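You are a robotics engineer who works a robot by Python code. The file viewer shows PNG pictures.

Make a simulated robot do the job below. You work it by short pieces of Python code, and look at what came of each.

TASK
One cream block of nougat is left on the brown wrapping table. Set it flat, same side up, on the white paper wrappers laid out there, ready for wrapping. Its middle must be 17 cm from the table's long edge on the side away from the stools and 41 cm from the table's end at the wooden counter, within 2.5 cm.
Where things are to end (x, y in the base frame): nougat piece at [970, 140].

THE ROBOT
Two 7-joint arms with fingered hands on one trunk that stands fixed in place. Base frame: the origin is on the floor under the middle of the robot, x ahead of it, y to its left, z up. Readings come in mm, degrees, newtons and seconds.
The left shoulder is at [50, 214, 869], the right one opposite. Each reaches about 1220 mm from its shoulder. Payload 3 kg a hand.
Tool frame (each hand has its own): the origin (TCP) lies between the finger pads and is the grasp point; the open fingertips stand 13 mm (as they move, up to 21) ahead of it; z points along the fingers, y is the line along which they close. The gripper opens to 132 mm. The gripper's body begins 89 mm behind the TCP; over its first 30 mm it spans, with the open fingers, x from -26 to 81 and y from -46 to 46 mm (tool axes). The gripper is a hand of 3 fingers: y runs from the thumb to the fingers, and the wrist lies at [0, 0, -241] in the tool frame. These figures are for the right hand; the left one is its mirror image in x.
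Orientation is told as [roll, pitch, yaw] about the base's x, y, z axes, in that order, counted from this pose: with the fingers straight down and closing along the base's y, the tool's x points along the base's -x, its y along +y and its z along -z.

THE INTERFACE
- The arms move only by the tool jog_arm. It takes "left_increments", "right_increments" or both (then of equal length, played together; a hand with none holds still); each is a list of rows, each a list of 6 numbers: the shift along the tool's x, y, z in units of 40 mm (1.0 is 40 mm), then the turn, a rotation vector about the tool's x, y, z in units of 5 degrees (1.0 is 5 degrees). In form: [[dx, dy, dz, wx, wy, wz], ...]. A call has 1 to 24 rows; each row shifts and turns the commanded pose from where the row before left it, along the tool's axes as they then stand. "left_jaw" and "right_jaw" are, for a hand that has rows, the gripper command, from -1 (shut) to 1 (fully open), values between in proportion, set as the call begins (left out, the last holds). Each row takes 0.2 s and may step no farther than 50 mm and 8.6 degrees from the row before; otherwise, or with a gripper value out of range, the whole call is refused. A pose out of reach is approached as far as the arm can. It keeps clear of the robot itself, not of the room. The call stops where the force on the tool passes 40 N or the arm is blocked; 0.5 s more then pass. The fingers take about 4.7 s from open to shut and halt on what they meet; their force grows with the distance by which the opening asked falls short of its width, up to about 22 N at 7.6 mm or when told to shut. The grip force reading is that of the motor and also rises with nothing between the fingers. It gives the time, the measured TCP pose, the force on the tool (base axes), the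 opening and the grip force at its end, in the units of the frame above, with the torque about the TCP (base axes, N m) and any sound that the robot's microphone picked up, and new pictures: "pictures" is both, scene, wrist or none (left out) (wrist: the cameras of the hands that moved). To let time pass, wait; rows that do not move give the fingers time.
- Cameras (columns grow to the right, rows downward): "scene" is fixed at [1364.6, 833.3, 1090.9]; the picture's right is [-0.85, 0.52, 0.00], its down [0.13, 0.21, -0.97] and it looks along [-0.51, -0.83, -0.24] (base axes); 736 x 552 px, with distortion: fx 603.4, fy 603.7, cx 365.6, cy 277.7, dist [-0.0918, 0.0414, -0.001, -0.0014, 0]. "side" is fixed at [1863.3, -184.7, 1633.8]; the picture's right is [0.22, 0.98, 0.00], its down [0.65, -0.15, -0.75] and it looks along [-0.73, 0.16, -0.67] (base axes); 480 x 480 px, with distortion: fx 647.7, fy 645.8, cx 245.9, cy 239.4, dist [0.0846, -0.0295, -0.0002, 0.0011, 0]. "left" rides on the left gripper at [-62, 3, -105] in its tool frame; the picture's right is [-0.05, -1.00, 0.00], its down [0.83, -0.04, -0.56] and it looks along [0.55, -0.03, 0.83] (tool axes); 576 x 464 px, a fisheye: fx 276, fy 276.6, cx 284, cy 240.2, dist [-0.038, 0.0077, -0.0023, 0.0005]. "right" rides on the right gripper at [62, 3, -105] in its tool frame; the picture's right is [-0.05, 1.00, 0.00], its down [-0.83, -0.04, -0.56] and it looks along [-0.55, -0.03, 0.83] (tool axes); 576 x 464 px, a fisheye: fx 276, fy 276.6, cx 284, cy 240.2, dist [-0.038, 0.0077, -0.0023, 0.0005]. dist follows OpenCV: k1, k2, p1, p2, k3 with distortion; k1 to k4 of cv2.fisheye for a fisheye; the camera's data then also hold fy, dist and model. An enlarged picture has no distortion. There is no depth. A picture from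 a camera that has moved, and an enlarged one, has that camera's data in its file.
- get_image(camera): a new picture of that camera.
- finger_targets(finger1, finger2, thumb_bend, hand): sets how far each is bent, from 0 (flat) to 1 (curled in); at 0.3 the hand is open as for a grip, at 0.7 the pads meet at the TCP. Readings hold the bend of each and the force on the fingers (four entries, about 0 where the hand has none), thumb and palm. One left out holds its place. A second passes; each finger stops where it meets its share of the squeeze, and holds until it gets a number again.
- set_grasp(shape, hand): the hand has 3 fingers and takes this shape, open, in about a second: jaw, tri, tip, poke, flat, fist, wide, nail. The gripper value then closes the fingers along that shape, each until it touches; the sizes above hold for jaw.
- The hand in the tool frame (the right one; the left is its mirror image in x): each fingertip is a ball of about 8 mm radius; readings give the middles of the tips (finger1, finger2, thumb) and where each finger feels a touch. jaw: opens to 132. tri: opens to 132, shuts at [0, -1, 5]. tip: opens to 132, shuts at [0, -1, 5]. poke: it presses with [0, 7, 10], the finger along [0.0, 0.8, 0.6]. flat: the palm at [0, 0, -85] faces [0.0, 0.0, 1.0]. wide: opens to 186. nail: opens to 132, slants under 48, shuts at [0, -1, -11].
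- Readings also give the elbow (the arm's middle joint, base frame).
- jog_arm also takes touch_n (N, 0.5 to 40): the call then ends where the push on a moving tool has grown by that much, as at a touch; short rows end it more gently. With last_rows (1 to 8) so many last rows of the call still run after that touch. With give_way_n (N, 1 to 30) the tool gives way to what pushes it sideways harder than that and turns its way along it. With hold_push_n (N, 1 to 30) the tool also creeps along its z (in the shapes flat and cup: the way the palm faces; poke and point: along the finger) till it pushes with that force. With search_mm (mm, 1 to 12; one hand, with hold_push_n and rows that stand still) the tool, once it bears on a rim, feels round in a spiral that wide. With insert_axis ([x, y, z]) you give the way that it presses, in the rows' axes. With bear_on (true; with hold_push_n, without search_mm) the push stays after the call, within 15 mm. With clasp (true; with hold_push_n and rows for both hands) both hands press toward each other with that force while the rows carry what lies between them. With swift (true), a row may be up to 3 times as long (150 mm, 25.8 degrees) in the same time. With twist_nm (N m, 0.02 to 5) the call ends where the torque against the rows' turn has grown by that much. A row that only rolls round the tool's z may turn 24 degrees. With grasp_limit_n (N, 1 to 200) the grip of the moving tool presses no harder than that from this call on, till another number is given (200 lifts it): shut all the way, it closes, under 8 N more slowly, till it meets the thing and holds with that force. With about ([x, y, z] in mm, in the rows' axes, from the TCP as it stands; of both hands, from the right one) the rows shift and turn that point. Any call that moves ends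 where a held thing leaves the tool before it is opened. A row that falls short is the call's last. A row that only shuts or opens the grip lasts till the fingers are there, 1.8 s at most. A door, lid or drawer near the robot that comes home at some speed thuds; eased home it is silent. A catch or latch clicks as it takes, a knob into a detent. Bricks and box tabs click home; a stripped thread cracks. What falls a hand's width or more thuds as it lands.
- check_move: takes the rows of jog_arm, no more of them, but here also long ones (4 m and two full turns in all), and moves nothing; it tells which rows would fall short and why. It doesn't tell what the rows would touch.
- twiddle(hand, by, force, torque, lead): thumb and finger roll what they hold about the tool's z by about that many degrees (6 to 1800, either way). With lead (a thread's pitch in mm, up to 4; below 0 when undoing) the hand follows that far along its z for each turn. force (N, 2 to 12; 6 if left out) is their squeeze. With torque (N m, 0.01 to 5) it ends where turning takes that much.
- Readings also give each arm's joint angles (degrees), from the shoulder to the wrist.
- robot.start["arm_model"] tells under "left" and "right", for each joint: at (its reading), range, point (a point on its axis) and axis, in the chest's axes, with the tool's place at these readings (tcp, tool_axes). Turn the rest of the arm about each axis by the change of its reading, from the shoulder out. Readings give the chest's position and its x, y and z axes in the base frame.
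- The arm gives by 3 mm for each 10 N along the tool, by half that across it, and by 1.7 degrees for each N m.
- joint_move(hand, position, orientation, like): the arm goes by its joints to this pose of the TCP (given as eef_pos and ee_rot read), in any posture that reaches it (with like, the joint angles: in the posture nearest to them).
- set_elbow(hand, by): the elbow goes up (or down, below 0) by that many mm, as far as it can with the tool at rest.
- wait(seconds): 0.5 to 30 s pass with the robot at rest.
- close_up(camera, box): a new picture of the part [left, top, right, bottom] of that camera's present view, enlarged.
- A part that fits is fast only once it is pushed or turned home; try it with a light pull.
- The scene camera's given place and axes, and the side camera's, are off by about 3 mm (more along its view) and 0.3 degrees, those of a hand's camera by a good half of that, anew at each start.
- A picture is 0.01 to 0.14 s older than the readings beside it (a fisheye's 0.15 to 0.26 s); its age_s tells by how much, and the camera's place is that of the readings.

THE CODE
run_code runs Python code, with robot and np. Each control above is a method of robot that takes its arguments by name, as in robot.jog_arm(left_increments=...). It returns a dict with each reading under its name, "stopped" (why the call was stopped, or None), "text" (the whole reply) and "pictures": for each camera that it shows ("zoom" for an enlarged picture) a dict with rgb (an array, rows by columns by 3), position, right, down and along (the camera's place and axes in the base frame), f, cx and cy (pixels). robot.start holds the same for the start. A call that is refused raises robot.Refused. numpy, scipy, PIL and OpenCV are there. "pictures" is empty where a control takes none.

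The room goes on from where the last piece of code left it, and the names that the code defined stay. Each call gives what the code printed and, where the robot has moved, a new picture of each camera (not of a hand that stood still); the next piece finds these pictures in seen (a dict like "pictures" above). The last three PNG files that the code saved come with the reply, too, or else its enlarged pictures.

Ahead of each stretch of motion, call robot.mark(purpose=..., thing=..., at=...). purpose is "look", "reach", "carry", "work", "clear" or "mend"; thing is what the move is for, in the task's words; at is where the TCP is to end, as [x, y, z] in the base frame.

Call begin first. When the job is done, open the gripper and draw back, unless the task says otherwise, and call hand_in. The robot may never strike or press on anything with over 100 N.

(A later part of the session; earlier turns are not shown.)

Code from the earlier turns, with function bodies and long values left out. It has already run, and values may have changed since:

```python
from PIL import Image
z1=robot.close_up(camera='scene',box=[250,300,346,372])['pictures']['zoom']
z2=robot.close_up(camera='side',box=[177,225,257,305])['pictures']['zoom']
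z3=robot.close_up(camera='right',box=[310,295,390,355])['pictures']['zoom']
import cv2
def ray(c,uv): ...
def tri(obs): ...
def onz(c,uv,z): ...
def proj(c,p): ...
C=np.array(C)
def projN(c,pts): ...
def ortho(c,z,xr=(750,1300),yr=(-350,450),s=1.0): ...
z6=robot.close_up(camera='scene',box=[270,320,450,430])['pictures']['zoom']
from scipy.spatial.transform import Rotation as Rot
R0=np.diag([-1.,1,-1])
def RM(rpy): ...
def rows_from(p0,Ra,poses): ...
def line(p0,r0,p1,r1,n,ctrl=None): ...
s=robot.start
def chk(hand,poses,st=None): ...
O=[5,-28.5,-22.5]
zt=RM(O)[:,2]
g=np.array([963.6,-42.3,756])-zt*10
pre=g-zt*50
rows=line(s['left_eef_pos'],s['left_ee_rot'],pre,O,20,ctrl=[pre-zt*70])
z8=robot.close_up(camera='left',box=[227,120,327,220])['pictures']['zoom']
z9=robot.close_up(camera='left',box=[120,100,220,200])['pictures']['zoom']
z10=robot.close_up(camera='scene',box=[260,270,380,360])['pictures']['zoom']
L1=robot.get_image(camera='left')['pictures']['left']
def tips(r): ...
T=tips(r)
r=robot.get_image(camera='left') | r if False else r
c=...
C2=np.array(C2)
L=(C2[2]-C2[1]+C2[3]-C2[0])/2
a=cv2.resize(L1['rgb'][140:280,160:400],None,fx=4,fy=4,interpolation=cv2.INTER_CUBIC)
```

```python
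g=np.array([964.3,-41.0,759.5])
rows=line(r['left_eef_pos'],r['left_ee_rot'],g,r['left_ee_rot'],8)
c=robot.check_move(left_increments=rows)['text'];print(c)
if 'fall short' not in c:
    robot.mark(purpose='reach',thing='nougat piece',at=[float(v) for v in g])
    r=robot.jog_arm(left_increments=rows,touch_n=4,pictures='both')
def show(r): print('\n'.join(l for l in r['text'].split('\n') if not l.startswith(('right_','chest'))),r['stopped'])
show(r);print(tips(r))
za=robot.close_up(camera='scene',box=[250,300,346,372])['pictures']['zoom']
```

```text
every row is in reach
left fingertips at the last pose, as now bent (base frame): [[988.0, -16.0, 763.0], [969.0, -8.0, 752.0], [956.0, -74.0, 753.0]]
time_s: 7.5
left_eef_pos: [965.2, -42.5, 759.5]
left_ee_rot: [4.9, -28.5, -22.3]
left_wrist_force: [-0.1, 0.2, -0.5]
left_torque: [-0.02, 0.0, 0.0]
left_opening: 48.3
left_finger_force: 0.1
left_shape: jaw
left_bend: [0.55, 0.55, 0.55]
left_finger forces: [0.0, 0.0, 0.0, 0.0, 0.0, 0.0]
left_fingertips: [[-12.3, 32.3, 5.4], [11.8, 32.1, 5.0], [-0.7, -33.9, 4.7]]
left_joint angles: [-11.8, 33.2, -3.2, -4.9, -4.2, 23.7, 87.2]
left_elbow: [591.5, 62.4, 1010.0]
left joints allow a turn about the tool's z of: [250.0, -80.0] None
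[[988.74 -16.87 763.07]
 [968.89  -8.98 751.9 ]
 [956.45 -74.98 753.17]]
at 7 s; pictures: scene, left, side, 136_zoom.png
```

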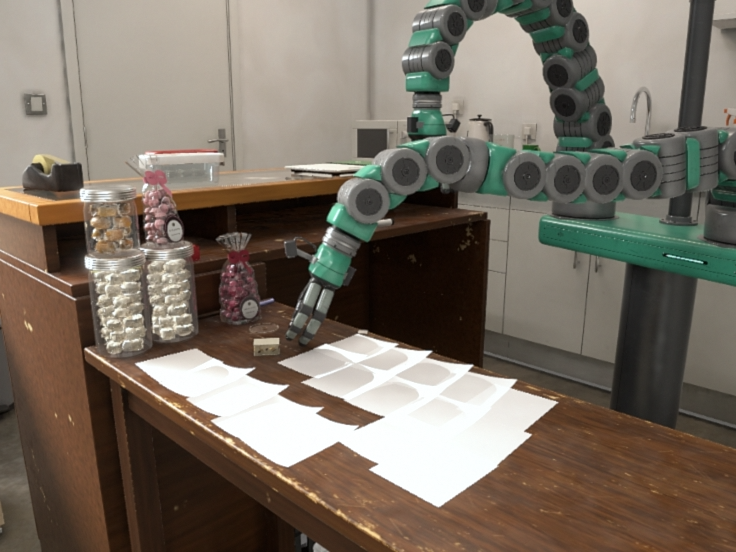

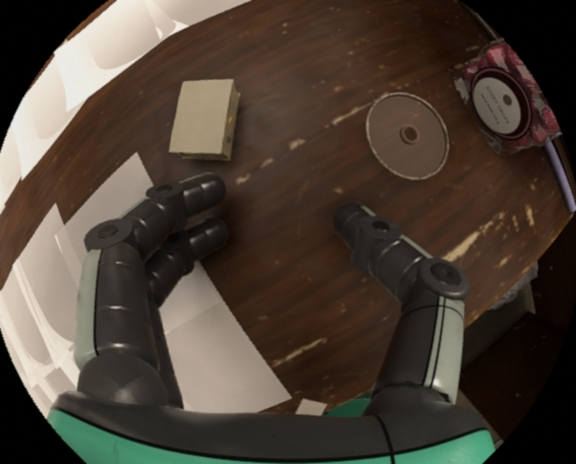

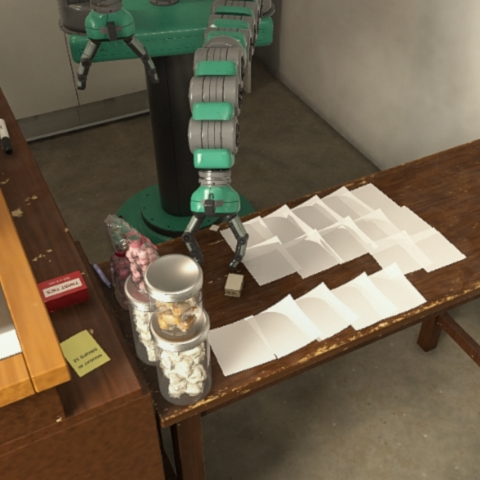

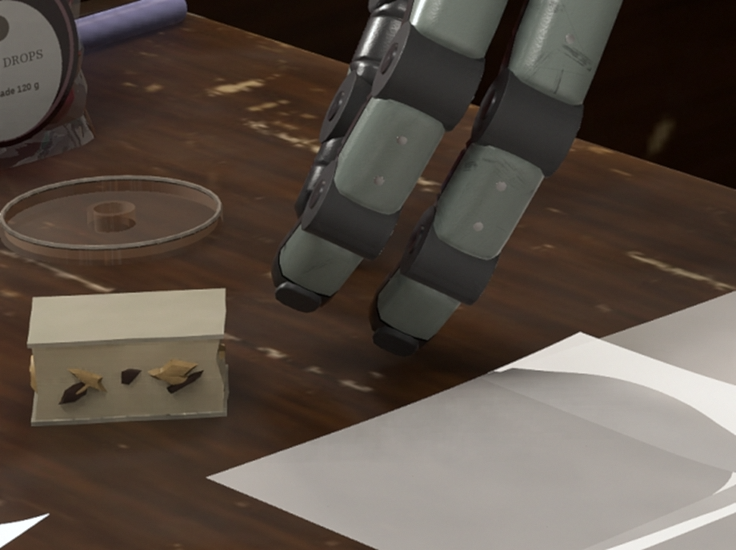

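```python
zb=robot.close_up(camera='left',box=[150,65,260,175])['pictures']['zoom']
zc=robot.close_up(camera='scene',box=[220,310,316,382])['pictures']['zoom']
zd=robot.close_up(camera='side',box=[190,240,270,320])['pictures']['zoom']
print([onz(za,uv,760.3) for uv in [(225,288),(226,333),(27,342),(32,297)]])
```

```text
[array([1003.47,  -23.84,  760.3 ]), array([1014.31,    1.55,  760.3 ]), array([1051.28,  -14.89,  760.3 ]), array([1040.45,  -39.94,  760.3 ])]
at 7 s; pictures: 138_zoom.png, 139_zoom.png, 140_zoom.png
```

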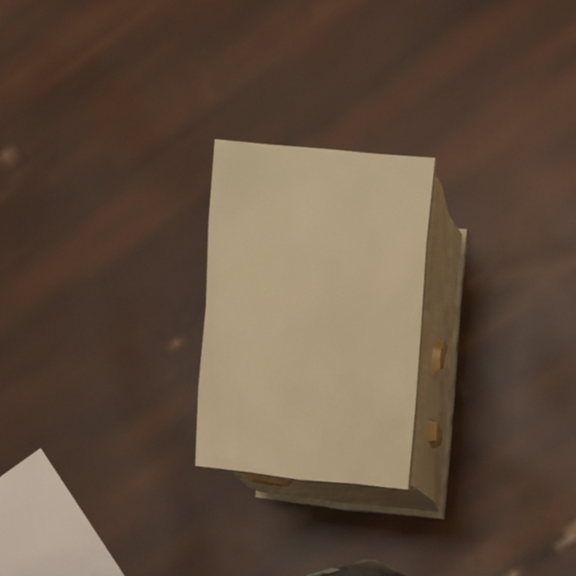

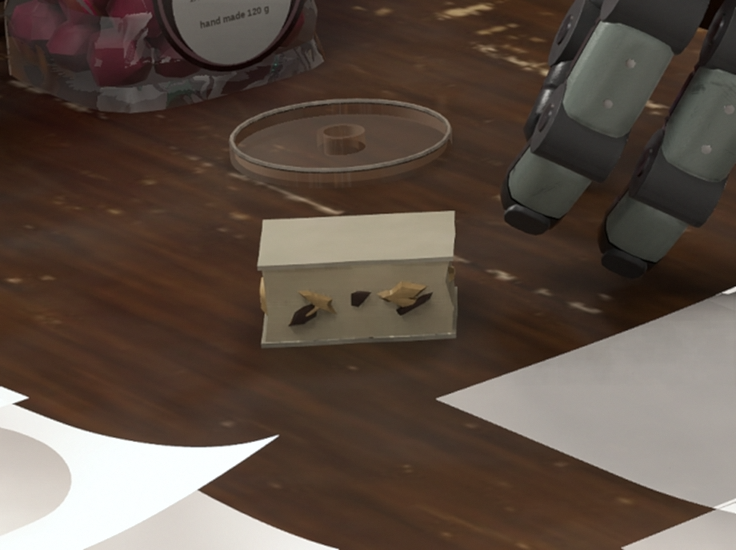

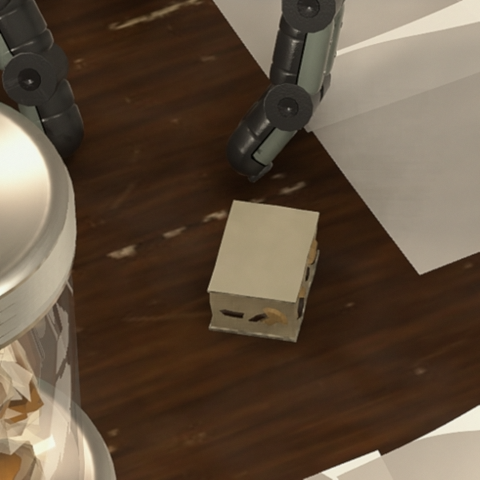

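```python
C3=[];C4=[]
for a,b,d in [((455,211),(233,200),(409,489)),((454,256),(319,212),(195,466)),((257,265),(297,302),(215,139)),((263,220),(208,291),(435,158))]:
    p,e=tri([(zc,a),(zb,d)]);C3.append(p);q=tri([(zc,a),(zd,b)]);C4.append(q[0]);print(p,e,q)
C3=np.array(C3);print(C3.mean(0),np.mean(C4,0))
L=(C3[2]-C3[1]+C3[3]-C3[0])/2;print(np.degrees(np.arctan2(L[1],L[0])))
B=C3.mean(0)-[1.5,0.3,0]
for hand in ('left','right'):
 for roll in (0,5,10):
  for yaw in (-24,-18):
   for pit in range(-30,-56,-1):
    o=[roll,pit,yaw];zt=RM(o)[:,2]
    gg=np.array([B[0],B[1],758])-zt*5
    if 'fall short' not in chk(hand,[(gg,o)],r)['text']: print(hand,o,gg);break
```

```text
[1003.75  -25.49  759.99] [1.1, 1.1] (array([1001.42,  -25.  ,  761.14]), [1.9, 1.9])
[1014.93   -0.37  759.89] [1.1, 1.1] (array([1012.77,    0.55,  761.23]), [1.9, 1.9])
[1051.3   -16.19  760.  ] [0.5, 0.5] (array([1050.05,  -14.6 ,  761.63]), [1.9, 1.9])
[1040.28  -41.21  760.06] [0.5, 0.5] (array([1038.79,  -40.5 ,  761.2 ]), [1.7, 1.7])
[1027.56  -20.82  759.99] [1025.76  -19.89  761.3 ]
-23.401303453381683
left [0, -42, -24] [1023.01  -19.76  761.72]
left [0, -41, -18] [1022.94  -20.1   761.77]
left [5, -41, -24] [1022.9   -20.18  761.76]
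left [5, -41, -18] [1022.82  -20.52  761.76]
left [10, -40, -24] [1022.82  -20.62  761.77]
left [10, -41, -18] [1022.72  -20.94  761.72]
at 7 s; pictures: scene, side
```

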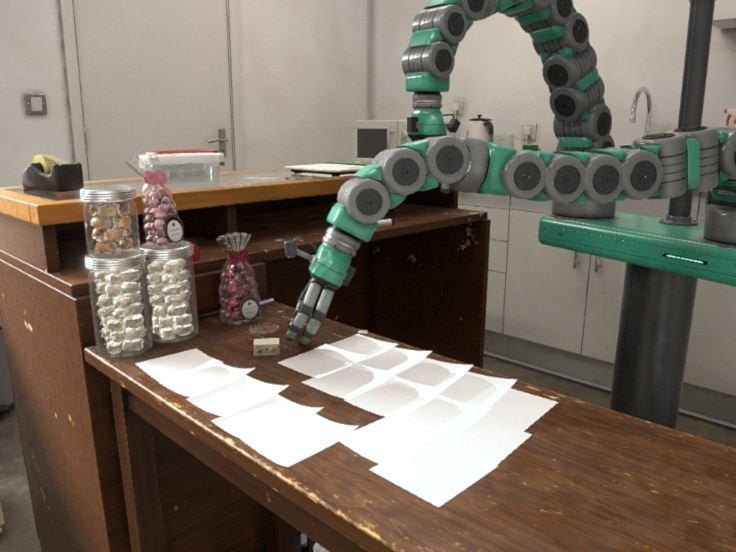

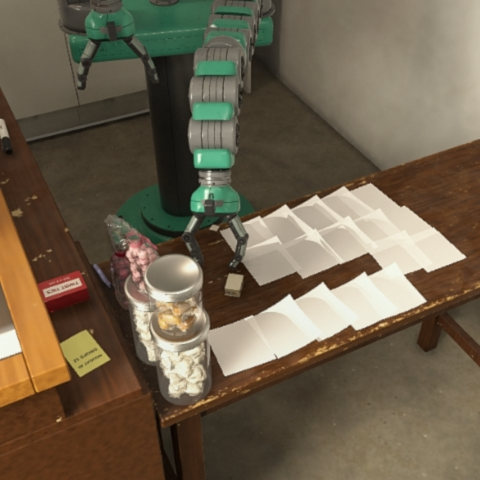

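```python
B=np.array([1026.1,-21.0,751]);byaw=-23.4
def RG(pit,tw,yaw): return RM([0,pit,yaw])@Rot.from_euler('z',tw,degrees=True).as_matrix()
def rpy(R): return Rot.from_matrix(R@R0.T).as_euler('xyz',degrees=True)
Topen=np.array(r['left_fingertips']);Tsh=Topen.copy();Tsh[1,1]=20.1;Tsh[2,1]=-21.9
pc=(Tsh[1]+Tsh[2])/2
Rb=Rot.from_euler('z',byaw,degrees=True).as_matrix()
for pit in (-40,-41,-42,-43,-44):
    R=RG(pit,14,byaw+2);gg=np.array([B[0],B[1],753.3])-R@pc
    print(pit,rpy(R),gg,['fall short' not in chk('left',[(p,R)],r)['text'] for p in (gg,gg+[5,0,0],gg+[-8,3,26])])
R=RG(-43,14,byaw+2);gg=np.array([B[0],B[1],753.3])-R@pc
print((gg+Topen@R.T-B)@Rb,(gg+Tsh@R.T-B)@Rb)
```

```text
-40 [ 11.47 -38.59 -39.43] [1027.02  -21.87  760.62] [False, False, False]
-41 [ 11.88 -39.54 -39.68] [1026.9   -21.82  760.64] [False, False, True]
-42 [ 12.29 -40.49 -39.95] [1026.78  -21.77  760.65] [False, False, True]
-43 [ 12.71 -41.43 -40.22] [1026.66  -21.73  760.67] [True, False, True]
-44 [ 13.15 -42.38 -40.52] [1026.54  -21.68  760.68] [True, False, True]
[[ 17.93  28.54  19.19]
 [  0.33  33.56   3.5 ]
 [ -0.33 -33.56   1.1 ]] [[ 17.93  28.54  19.19]
 [ -1.38  21.85   1.52]
 [  1.38 -21.85   3.08]]
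at 7 s; pictures: scene, side
```

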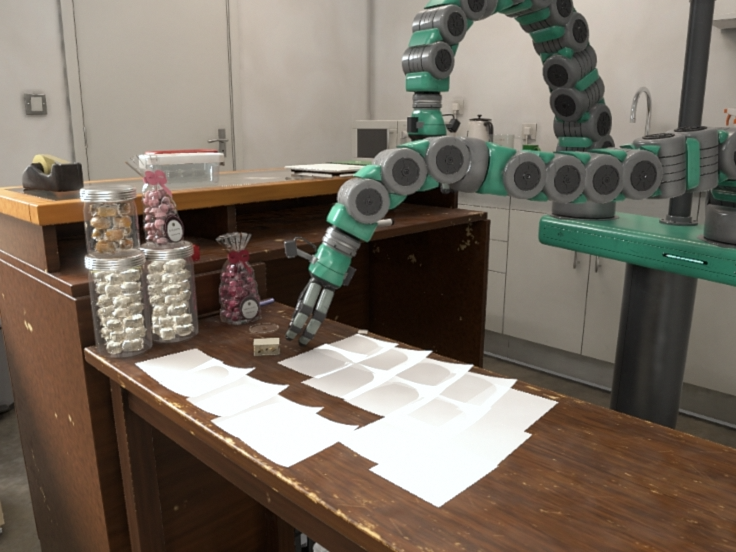

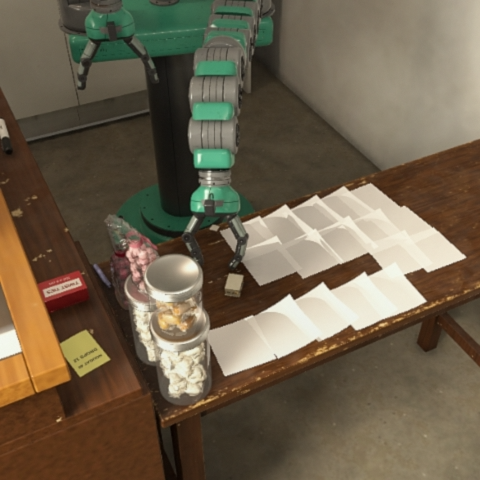

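```python
R=RG(-44.5,15,byaw-0.7);O2=rpy(R);gg=np.array([B[0],B[1],753.3])-R@pc
print(O2,gg,(gg+Topen@R.T-B)@Rb,(gg+Tsh@R.T-B)@Rb)
ok=['fall short' not in chk('left',[(p,R)],r)['text'] for p in (gg,gg+[2,0,0])];print(ok)
pre=gg+Rb@np.array([-16,0,26])
p0=np.array(r['left_eef_pos'])
rows=line(p0,r['left_ee_rot'],pre,O2,10,ctrl=[p0+[-5,2,35],pre+Rb@np.array([-12,0,14])])
def clear(rows,r):
    p=np.array(r['left_eef_pos']);Rr=RM(r['left_ee_rot']);out=[]
    for w in rows:
        p=p+Rr@np.array(w[:3])*40;Rr=Rr@Rot.from_rotvec(np.radians(np.array(w[3:])*5)).as_matrix()
        t=p+np.array(r['left_fingertips'])@Rr.T;q=np.abs((t-B)@Rb)-[20,14,9]
        out.append((round(np.linalg.norm(np.maximum(q,0),axis=1).min()-8,1),round(t[:,2].min()-750,1)))
    return np.array(out)
cl=clear(rows,r);print(cl.T)
c=robot.check_move(left_increments=rows)['text'];print(c)
if ok[0] and 'fall short' not in c and cl[:,0].min()>8:
    robot.mark(purpose='mend',thing='nougat piece',at=[float(v) for v in gg])
    r=robot.jog_arm(left_increments=rows,pictures='both');show(r);print(tips(r))
    ze=robot.close_up(camera='left',box=[220,140,340,260])['pictures']['zoom'];print(projN(ze,C3))
```

```text
[ 14.27 -42.61 -44.69] [1026.41  -21.76  760.68] [[ 19.15  27.22  20.02]
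 [  2.3   33.47   3.95]
 [ -2.3  -33.47   0.65]] [[ 19.15  27.22  20.02]
 [ -0.06  21.9    1.77]
 [  0.06 -21.9    2.83]]
[True, True]
[[ 9.2 12.9 18.9 25.2 24.9 22.8 22.5 22.2 19.2 18.3]
 [ 4.8 11.9 20.8 28.8 34.  35.7 34.6 31.7 28.9 27.7]]
every row is in reach
left fingertips at the last pose, as now bent (base frame): [[1039.0, 3.0, 797.0], [1027.0, 16.0, 781.0], [995.0, -43.0, 777.0]]
time_s: 9.8
left_eef_pos: [1011.0, -14.1, 786.2]
left_ee_rot: [14.5, -42.3, -44.9]
left_wrist_force: [-0.1, 0.1, 0.0]
left_torque: [0.02, -0.03, -0.02]
left_opening: 48.3
left_finger_force: 0.0
left_shape: jaw
left_bend: [0.55, 0.55, 0.55]
left_finger forces: [0.1, 0.0, 0.0, 0.0, 0.0, 0.0]
left_fingertips: [[-12.3, 32.3, 5.4], [11.8, 32.1, 5.0], [-0.7, -33.9, 4.7]]
left_joint angles: [1.2, 29.4, -8.0, 2.7, 11.0, 12.5, 59.7]
left_elbow: [595.2, 130.7, 1051.3]
left joints allow a turn about the tool's z of: [240.0, -120.0] None
[[1039.11    3.95  796.59]
 [1026.11   16.48  780.62]
 [ 995.25  -43.07  777.03]]
[[435.9  464.26]
 [210.16 505.43]
 [164.13 200.74]
 [376.43 154.4 ]]
at 10 s; pictures: scene, left, side, 390_zoom.png
```

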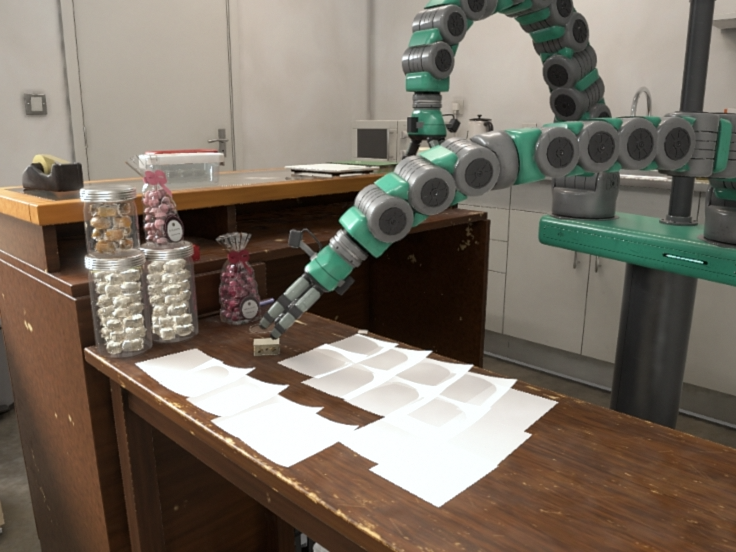

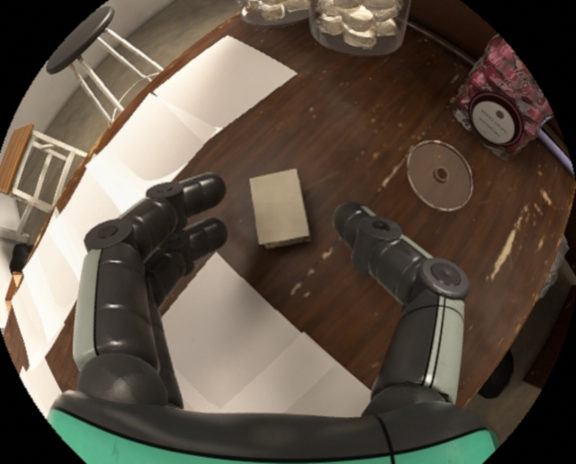

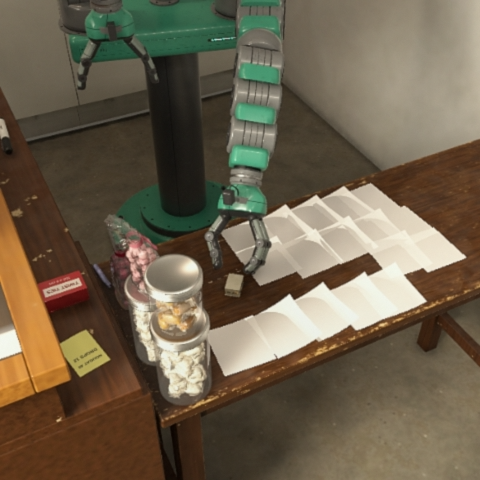

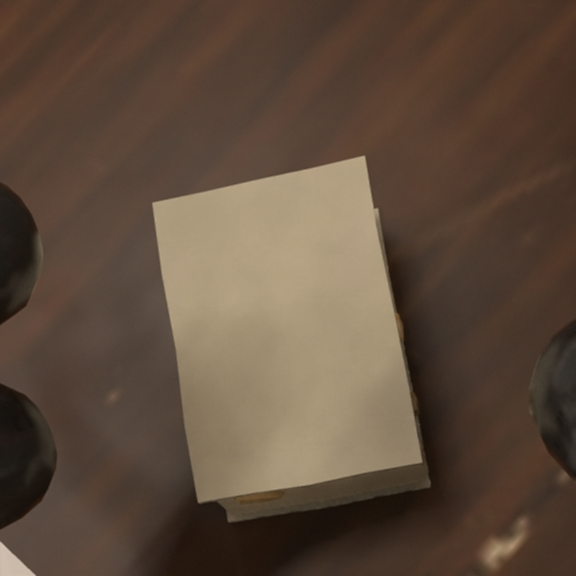

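```python
Cn=np.array([onz(ze,uv,760) for uv in [(422,462),(198,502),(152,203),(365,155)]]);print(Cn.mean(0))
g2=gg+[0.1,0.7,0]
rows=line(r['left_eef_pos'],r['left_ee_rot'],g2,r['left_ee_rot'],6)
c=robot.check_move(left_increments=rows)['text'];print(c)
if 'fall short' not in c:
    robot.mark(purpose='reach',thing='nougat piece',at=[float(v) for v in g2])
    r=robot.jog_arm(left_increments=rows,touch_n=4,grasp_limit_n=8,pictures='both');show(r);print(tips(r))
    ze=robot.close_up(camera='left',box=[200,140,370,310])['pictures']['zoom'];print(projN(ze,Cn))
    zf=robot.close_up(camera='scene',box=[220,310,316,382])['pictures']['zoom']
    zg=robot.close_up(camera='side',box=[190,240,270,320])['pictures']['zoom']
```

```text
[1028.52  -19.62  760.  ]
every row is in reach
left fingertips at the last pose, as now bent (base frame): [[1055.0, -4.0, 771.0], [1042.0, 9.0, 755.0], [1011.0, -50.0, 752.0]]
time_s: 11.7
left_eef_pos: [1027.1, -22.4, 761.8]
left_ee_rot: [14.4, -42.6, -44.9]
left_wrist_force: [0.4, 0.0, 0.4]
left_torque: [0.0, 0.01, -0.01]
left_opening: 48.3
left_finger_force: 0.1
left_shape: jaw
left_bend: [0.55, 0.55, 0.55]
left_finger forces: [0.0, 0.0, 0.0, 0.1, 0.0, 0.0]
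left_fingertips: [[-12.3, 32.3, 5.4], [11.8, 32.1, 5.0], [-0.7, -33.9, 4.7]]
left_joint angles: [-5.2, 33.1, -3.8, -2.3, 9.9, 15.5, 58.9]
left_elbow: [601.0, 117.8, 993.3]
left joints allow a turn about the tool's z of: [230.0, -120.0] None
[[1055.2    -4.34  772.19]
 [1042.27    8.14  756.12]
 [1011.34  -51.4   752.72]]
[[375.21 413.95]
 [183.46 445.9 ]
 [146.15 188.39]
 [326.01 148.89]]
at 12 s; pictures: scene, left, side, 394_zoom.png, 395_zoom.png, 396_zoom.png
```

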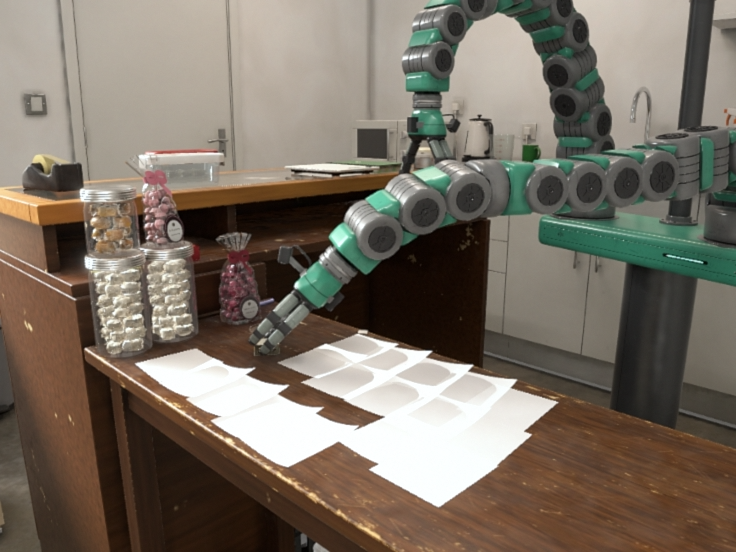

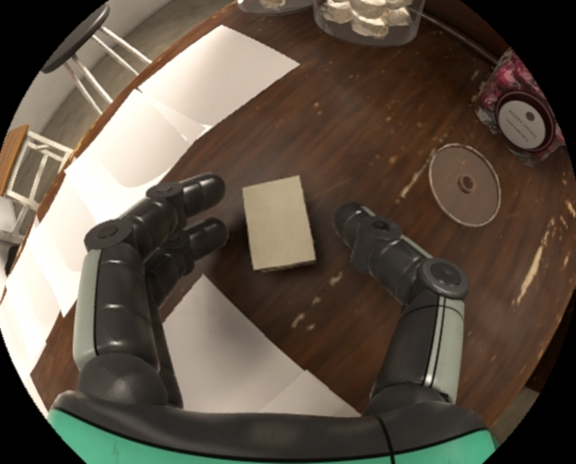

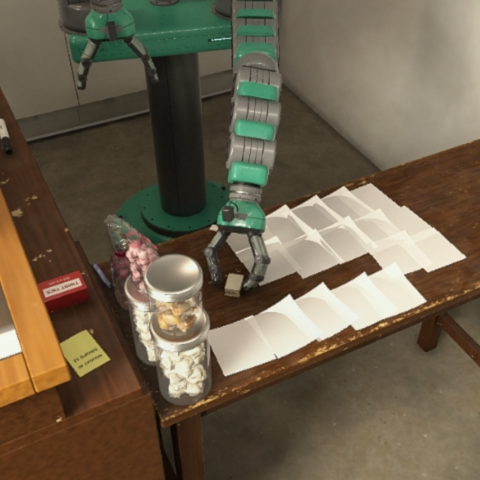

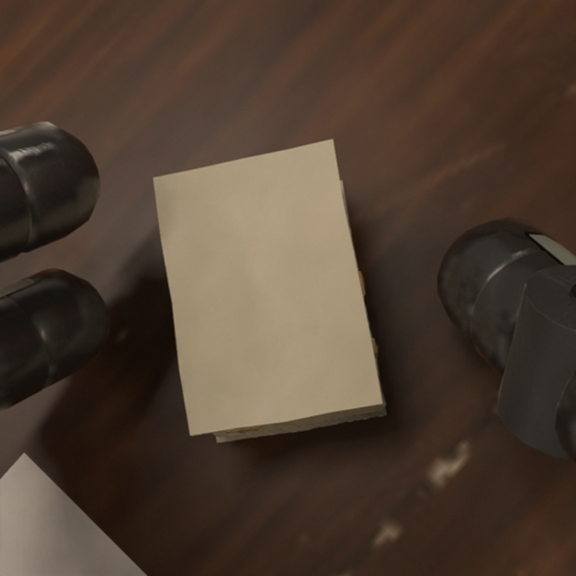

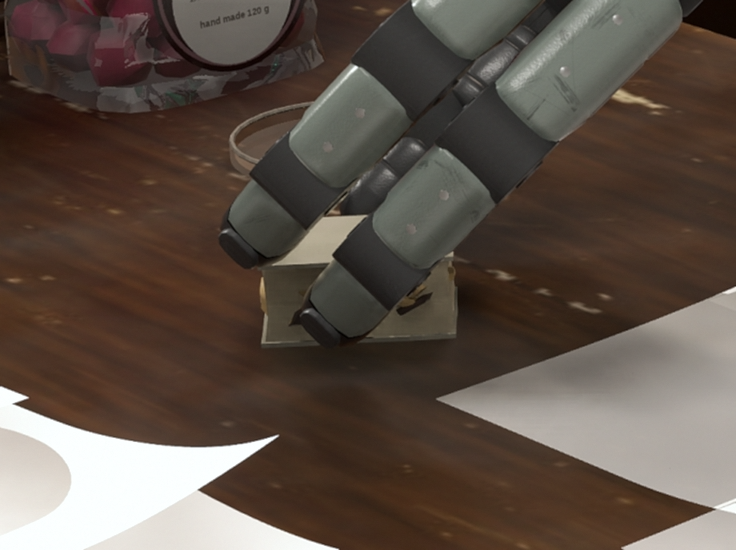

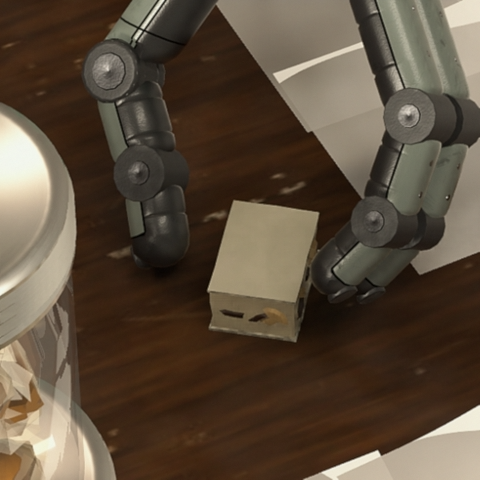

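```python
robot.mark(purpose='reach',thing='nougat piece',at=[float(v) for v in r['left_eef_pos']])
r=robot.finger_targets(finger2=0.67,thumb_bend=0.67,hand='left');show(r);print(tips(r))
ze=robot.close_up(camera='left',box=[200,140,370,310])['pictures']['zoom']
zf=robot.close_up(camera='scene',box=[220,310,316,382])['pictures']['zoom']
zg=robot.close_up(camera='side',box=[190,240,270,320])['pictures']['zoom']
```

```text
time_s: 13.0
left_eef_pos: [1027.0, -22.7, 761.8]
left_ee_rot: [14.4, -42.7, -44.9]
left_wrist_force: [0.8, -0.7, -0.1]
left_mean force: [-0.19, 0.13, 0.11]
left_torque: [0.0, -0.02, 0.0]
left_opening: 35.7
left_finger_force: 1.9
left_shape: fingers
left_bend: [0.55, 0.6, 0.66]
left_finger forces: [0.0, 2.1, 0.0, 0.1, 2.2, 0.0]
left_fingertips: [[-12.3, 32.3, 5.4], [11.7, 22.7, 6.9], [0.4, -17.6, 4.7]]
left_touch: [-, [10.5, 17.1, 7.3], [2.2, -10.3, 4.4]]
left_joint angles: [-5.1, 33.1, -3.8, -2.2, 9.9, 15.4, 58.9]
left_elbow: [602.0, 119.0, 992.8] None
[[1055.09   -4.63  772.2 ]
 [1038.14   -0.34  753.1 ]
 [1019.87  -38.01  754.97]]
at 13 s; pictures: scene, left, side, 399_zoom.png, 400_zoom.png, 401_zoom.png
```

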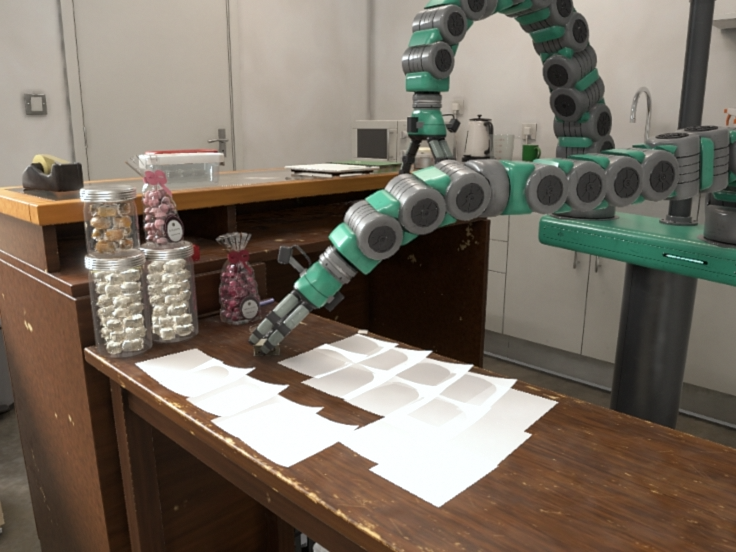

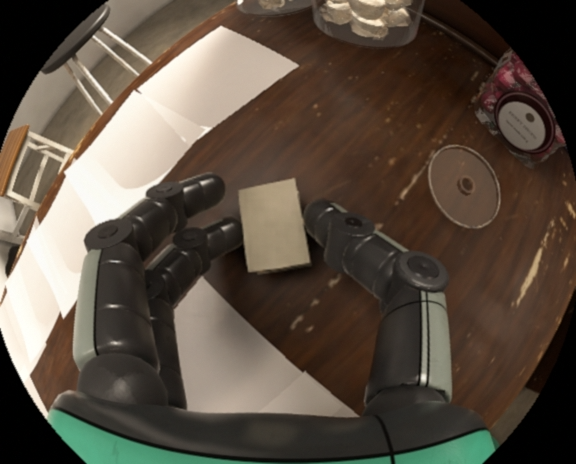

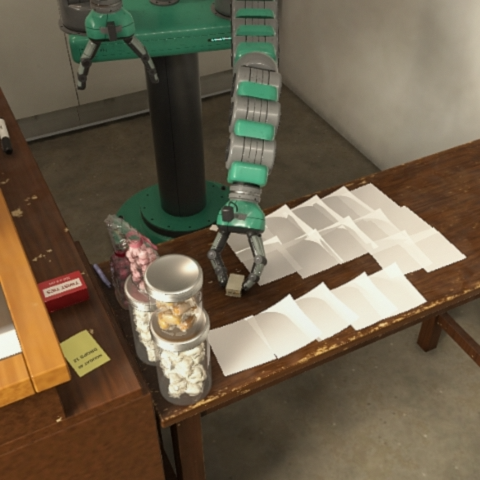

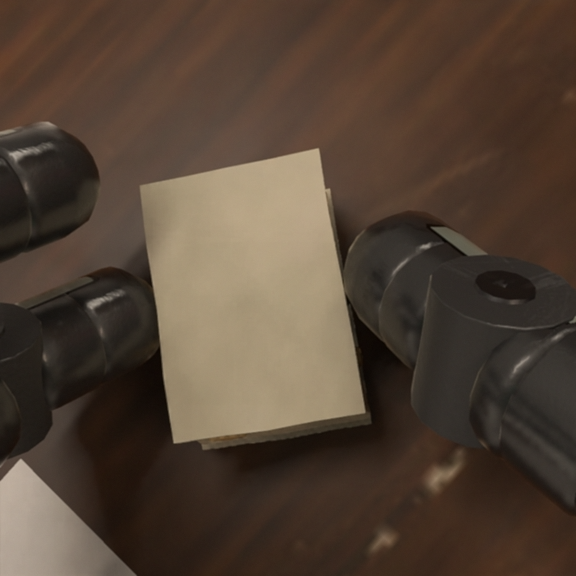

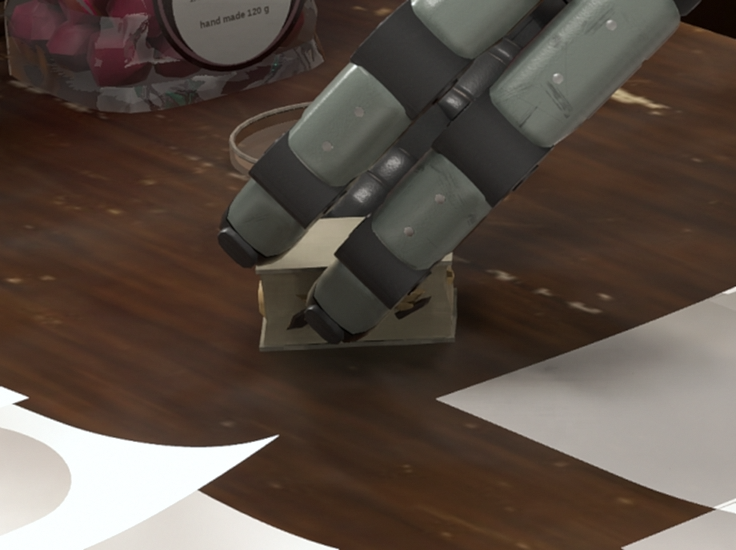

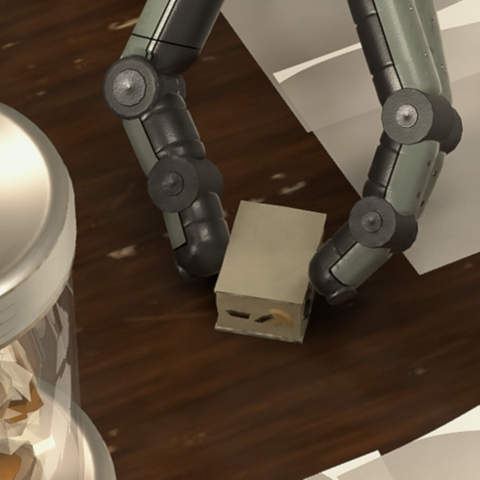

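```python
zhold=ze
p0=np.array(r['left_eef_pos']);tgt=np.array([969.2,139.3,p0[2]+0.5])
above=tgt+[0,0,16]
rows=line(p0,r['left_ee_rot'],above,r['left_ee_rot'],16,ctrl=[p0+[-3,2,60],above+[0,0,42]])
c=robot.check_move(left_increments=rows)['text'];print(c)
if 'fall short' not in c:
    robot.mark(purpose='carry',thing='nougat piece',at=[float(v) for v in tgt])
    r=robot.jog_arm(left_increments=rows,pictures='both');show(r);print(tips(r))
    ze=robot.close_up(camera='left',box=[200,140,370,310])['pictures']['zoom']
    zf=robot.close_up(camera='scene',box=[290,320,410,410])['pictures']['zoom']
    zg=robot.close_up(camera='side',box=[265,205,355,295])['pictures']['zoom']
```

```text
every row is in reach
left fingertips at the last pose, as now bent (base frame): [[997.0, 158.0, 788.0], [981.0, 163.0, 769.0], [963.0, 125.0, 771.0]]
time_s: 16.5
left_eef_pos: [970.4, 140.3, 777.2]
left_ee_rot: [14.4, -42.7, -44.9]
left_wrist_force: [-0.5, -0.4, -0.8]
left_torque: [0.01, 0.03, 0.01]
left_opening: 32.0
left_finger_force: 5.6
left_shape: fingers
left_bend: [0.55, 0.58, 0.68]
left_finger forces: [0.0, 5.2, 0.1, 0.0, 5.3, 0.0]
left_fingertips: [[-12.3, 32.3, 5.4], [11.9, 25.9, 8.3], [-0.4, -13.2, 4.4]]
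left_touch: [-, [10.0, 20.1, 7.1], [2.6, -7.0, 5.0]]
left_joint angles: [26.7, 25.6, -18.4, 8.6, 38.3, 8.8, 34.5]
left_elbow: [567.8, 252.4, 1089.0]
left joints allow a turn about the tool's z of: [230.0, -160.0] None
[[998.49 158.37 787.6 ]
 [984.14 164.94 767.96]
 [965.98 128.2  771.93]]
at 17 s; pictures: scene, left, side, 405_zoom.png, 406_zoom.png, 407_zoom.png
```

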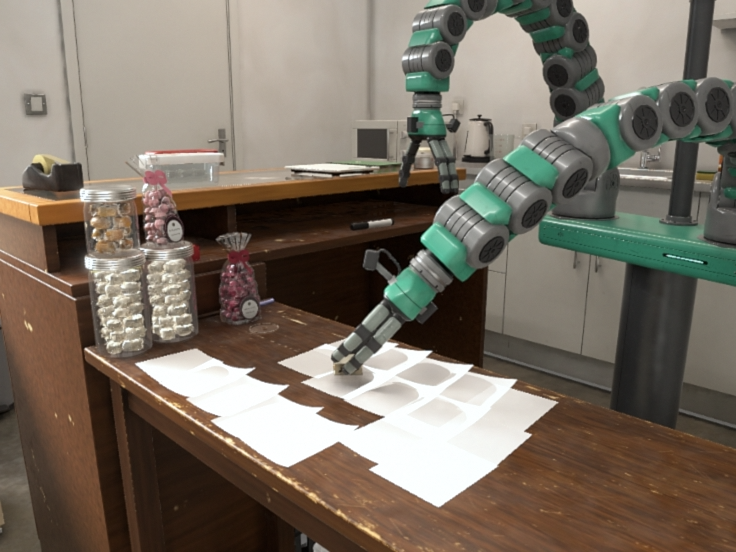

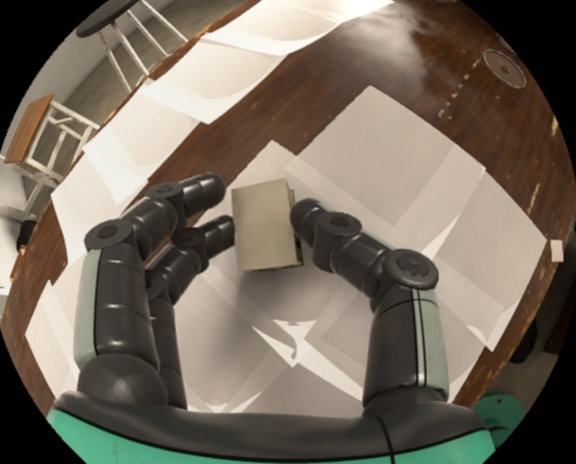

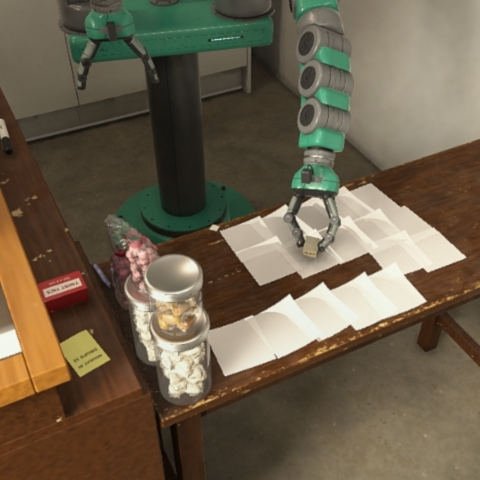

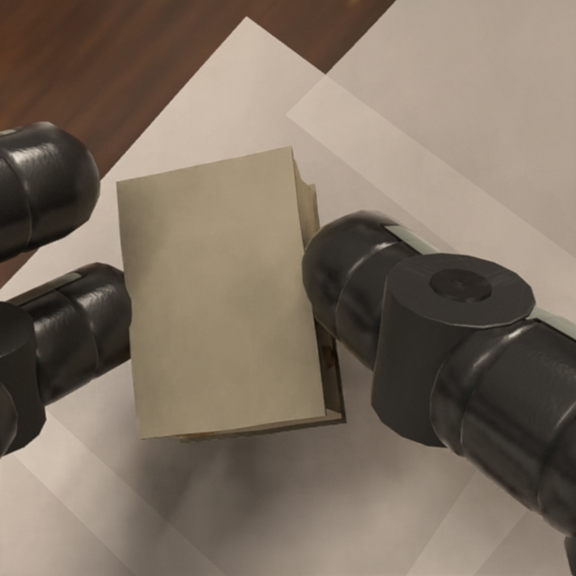

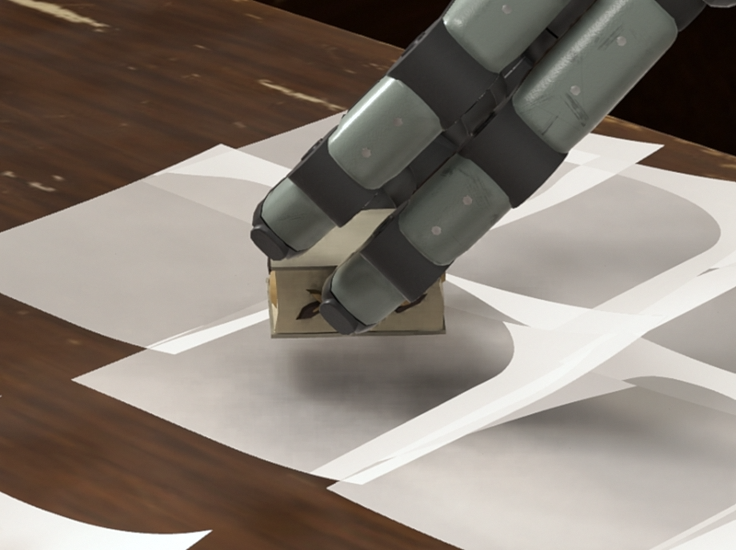

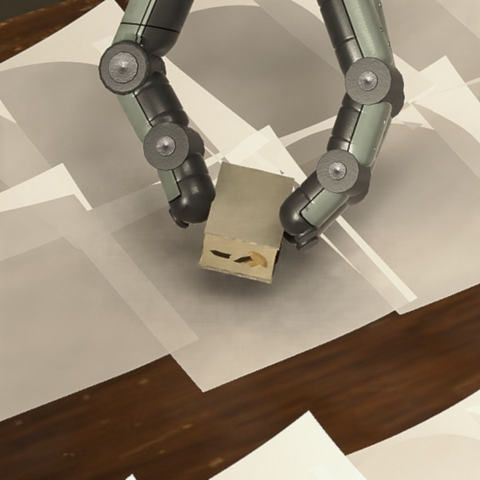

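```python
D=np.array([tri([(ze,a),(zg,b)])[0] for a,b in [((326,415),(221,162)),((140,438),(294,178)),((116,182),(282,248)),((291,147),(203,232))]])
print(D,D.mean(0))
n=np.cross(D[2]-D[0],D[1]-D[3]);n/=np.linalg.norm(n);n*=np.sign(n[2]);print(n,np.degrees(np.arccos(n[2])),n@Rb)
print(tri([(zf,(271,338)),(zg,(271,283))]),tri([(zf,(271,267)),(zg,(282,248))]),tri([(zf,(271,267)),(ze,(116,182))]),tri([(zf,(445,335)),(ze,(180,440))]))
```

```text
[[950.78 142.89 784.36]
 [962.68 166.67 782.06]
 [996.87 151.21 780.65]
 [984.78 126.34 782.7 ]] [973.78 146.78 782.44]
[0.07 0.05 1.  ] 5.0916438455862405 [0.04 0.08 1.  ]
(array([995.42, 149.76, 758.85]), [2.4, 2.4]) (array([996.56, 152.17, 777.13]), [2.3, 2.3]) (array([998.73, 151.76, 775.76]), [0.7, 0.7]) (array([963.37, 167.76, 757.02]), [1.4, 1.4])
at 17 s; pictures: none, as the robot has not moved
```

```python
p0=np.array(r['left_eef_pos']);Ra=RM(r['left_ee_rot'])
bc=np.array([973.0,146.5,767.5])
dR=Rot.from_rotvec(Rb@np.radians([4.5,-0.7,0])).as_matrix()
p1=np.array([969.5,144,749.3])+dR@(p0-bc);o1=rpy(dR@Ra)
pm=p1+[0,0,7]
poses=[(p0+(pm-p0)*t,Rot.from_rotvec(Rot.from_matrix(dR).as_rotvec()*t).as_matrix()@Ra) for t in (.2,.5,.8,1)]+[(pm+(p1-pm)*t,dR@Ra) for t in (.25,.45,.6,.74,.87,1)]
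rows=rows_from(p0,Ra,poses)
c=robot.check_move(left_increments=rows)['text'];print(c,p1)
if 'fall short' not in c:
    robot.mark(purpose='carry',thing='nougat piece',at=[float(v) for v in p1])
    r=robot.jog_arm(left_increments=rows,touch_n=2,pictures='both');show(r);print(tips(r))
    ze=robot.close_up(camera='left',box=[200,140,370,310])['pictures']['zoom']
    zf=robot.close_up(camera='scene',box=[290,320,410,410])['pictures']['zoom']
    zg=robot.close_up(camera='side',box=[265,205,355,295])['pictures']['zoom']
```

```text
every row is in reach
left fingertips at the last pose, as now bent (base frame): [[993.0, 154.0, 772.0], [980.0, 162.0, 752.0], [961.0, 126.0, 753.0]] [966.5  137.17 758.44]
time_s: 19.4
left_eef_pos: [966.9, 137.4, 760.7]
left_ee_rot: [20.1, -41.6, -48.9]
left_wrist_force: [-0.2, -0.7, 0.7]
left_torque: [0.01, 0.02, 0.02]
left_opening: 31.7
left_finger_force: 5.6
left_shape: fingers
left_bend: [0.55, 0.58, 0.67]
left_finger forces: [0.0, 5.3, 0.1, 0.0, 5.4, 0.0]
left_fingertips: [[-12.3, 32.3, 5.4], [11.9, 25.9, 8.3], [-0.4, -13.2, 4.4]]
left_touch: [-, [10.2, 21.0, 7.1], [1.6, -5.5, 4.9]]
left_joint angles: [26.8, 25.4, -19.7, 9.7, 37.6, 6.6, 33.4]
left_elbow: [564.0, 240.5, 1084.8]
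left joints allow a turn about the tool's z of: [230.0, -160.0]
stopped in row 10 (left hand): the force on the tool changed by as much as was asked; the commanded pose now lies on the row's line, as far along as the tool got stopped in row 10 (left hand): the force on the tool changed by as much as was asked; the commanded pose now lies on the row's line, as far along as the tool got
[[994.57 154.65 773.37]
 [981.05 162.52 753.63]
 [962.68 125.68 754.48]]
at 20 s; pictures: scene, left, side, 411_zoom.png, 412_zoom.png, 413_zoom.png
```

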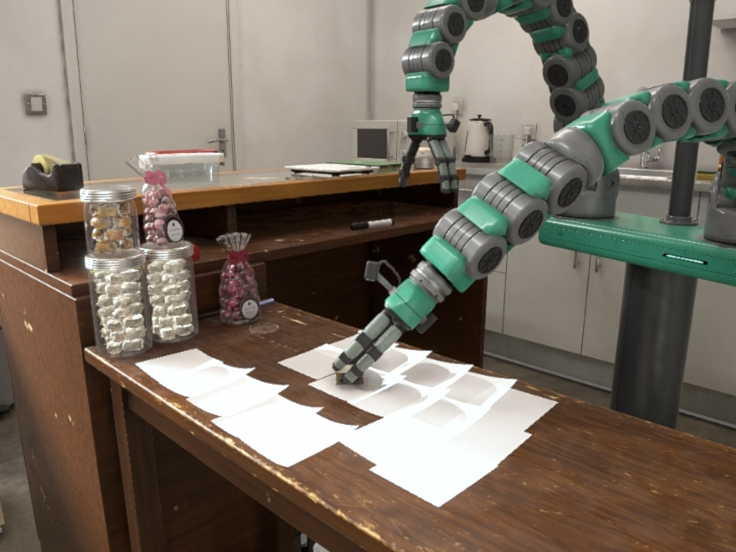

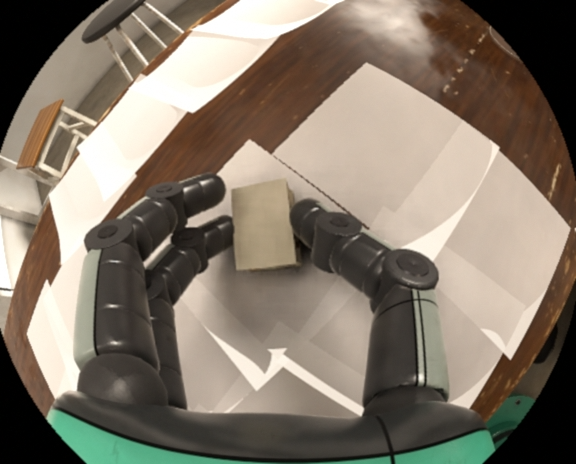

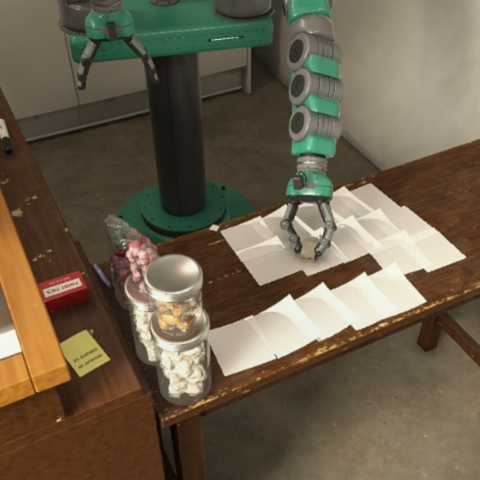

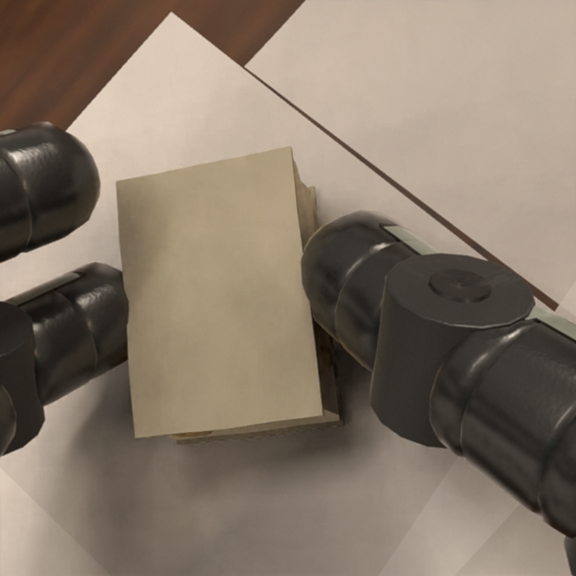

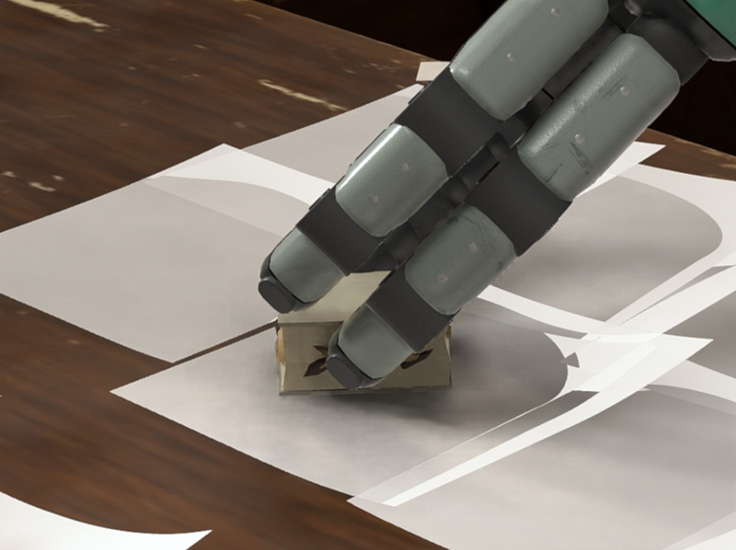

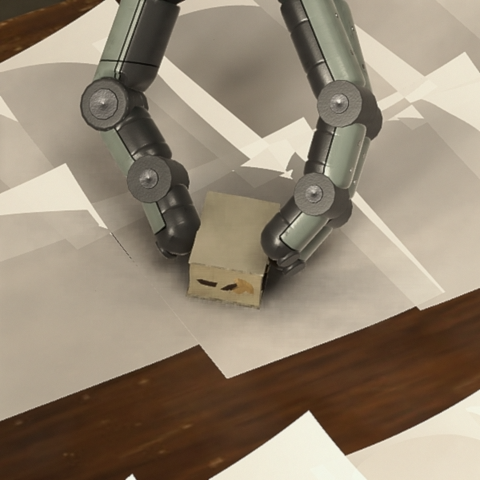

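```python
print('bottom',tri([(zf,(280,395)),(zg,(260,308))]),tri([(zf,(451,390)),(ze,(177,443))]),'top',tri([(zf,(278,324)),(ze,(116,181))]))
print(np.mean([onz(ze,uv,760.5) for uv in [(322,414),(135,437),(116,181),(291,147)]],0))
print('wrapper corner before/after',onz(z6,(128,304),742),onz(zf,(110,391),742))
print('curl',tri([(zf,(713,339)),(zg,(322,142))]))
```

```text
bottom (array([992.13, 147.7 , 743.34]), [2.5, 2.5]) (array([960.77, 165.44, 742.03]), [1.7, 1.7]) top (array([995.59, 147.66, 760.01]), [1.4, 1.4])
[972.97 143.51 760.5 ]
wrapper corner before/after [1031.76  116.02  742.  ] [1026.56  126.08  742.  ]
curl (array([909.54, 197.07, 752.3 ]), [2.7, 2.7])
at 20 s; pictures: none, as the robot has not moved
```

```python
p0=np.array(r['left_eef_pos']);end=p0+[-90,30,130]
robot.mark(purpose='clear',thing='nougat piece',at=[float(v) for v in end])
r=robot.finger_targets(finger2=0.53,thumb_bend=0.615,hand='left');show(r);print(tips(r))
if max(r['left_finger forces'])<0.5:
    p0=np.array(r['left_eef_pos'])
    rows=line(p0,r['left_ee_rot'],end,r['left_ee_rot'],12,ctrl=[p0+[0,0,85]])
    c=robot.check_move(left_increments=rows)['text'];print(c)
    if 'fall short' not in c:
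        r=robot.jog_arm(left_increments=rows,left_jaw=0.6,pictures='both');show(r)
zf=robot.close_up(camera='scene',box=[290,320,410,410])['pictures']['zoom']
zg=robot.close_up(camera='side',box=[265,205,355,295])['pictures']['zoom']
```

```text
time_s: 20.8
left_eef_pos: [967.0, 137.6, 760.8]
left_ee_rot: [20.1, -41.7, -48.8]
left_wrist_force: [0.0, 0.5, 0.8]
left_mean force: [0.08, 0.01, 0.52]
left_torque: [-0.02, -0.01, 0.0]
left_opening: 42.4
left_finger_force: 0.8
left_shape: fingers
left_bend: [0.55, 0.53, 0.61]
left_finger forces: [0.1, 0.0, 0.0, 0.0, 1.1, 0.1]
left_fingertips: [[-12.3, 32.3, 5.4], [12.0, 35.7, 6.4], [0.3, -23.8, 4.7]]
left_touch: [-, -, [5.2, -26.9, 14.1]]
left_joint angles: [26.8, 25.4, -19.7, 9.7, 37.6, 6.6, 33.4]
left_elbow: [564.0, 240.5, 1084.8] None
[[994.63 154.91 773.48]
 [985.24 171.01 757.49]
 [956.77 117.81 751.2 ]]
at 21 s; pictures: scene, left, side, 416_zoom.png, 417_zoom.png
```

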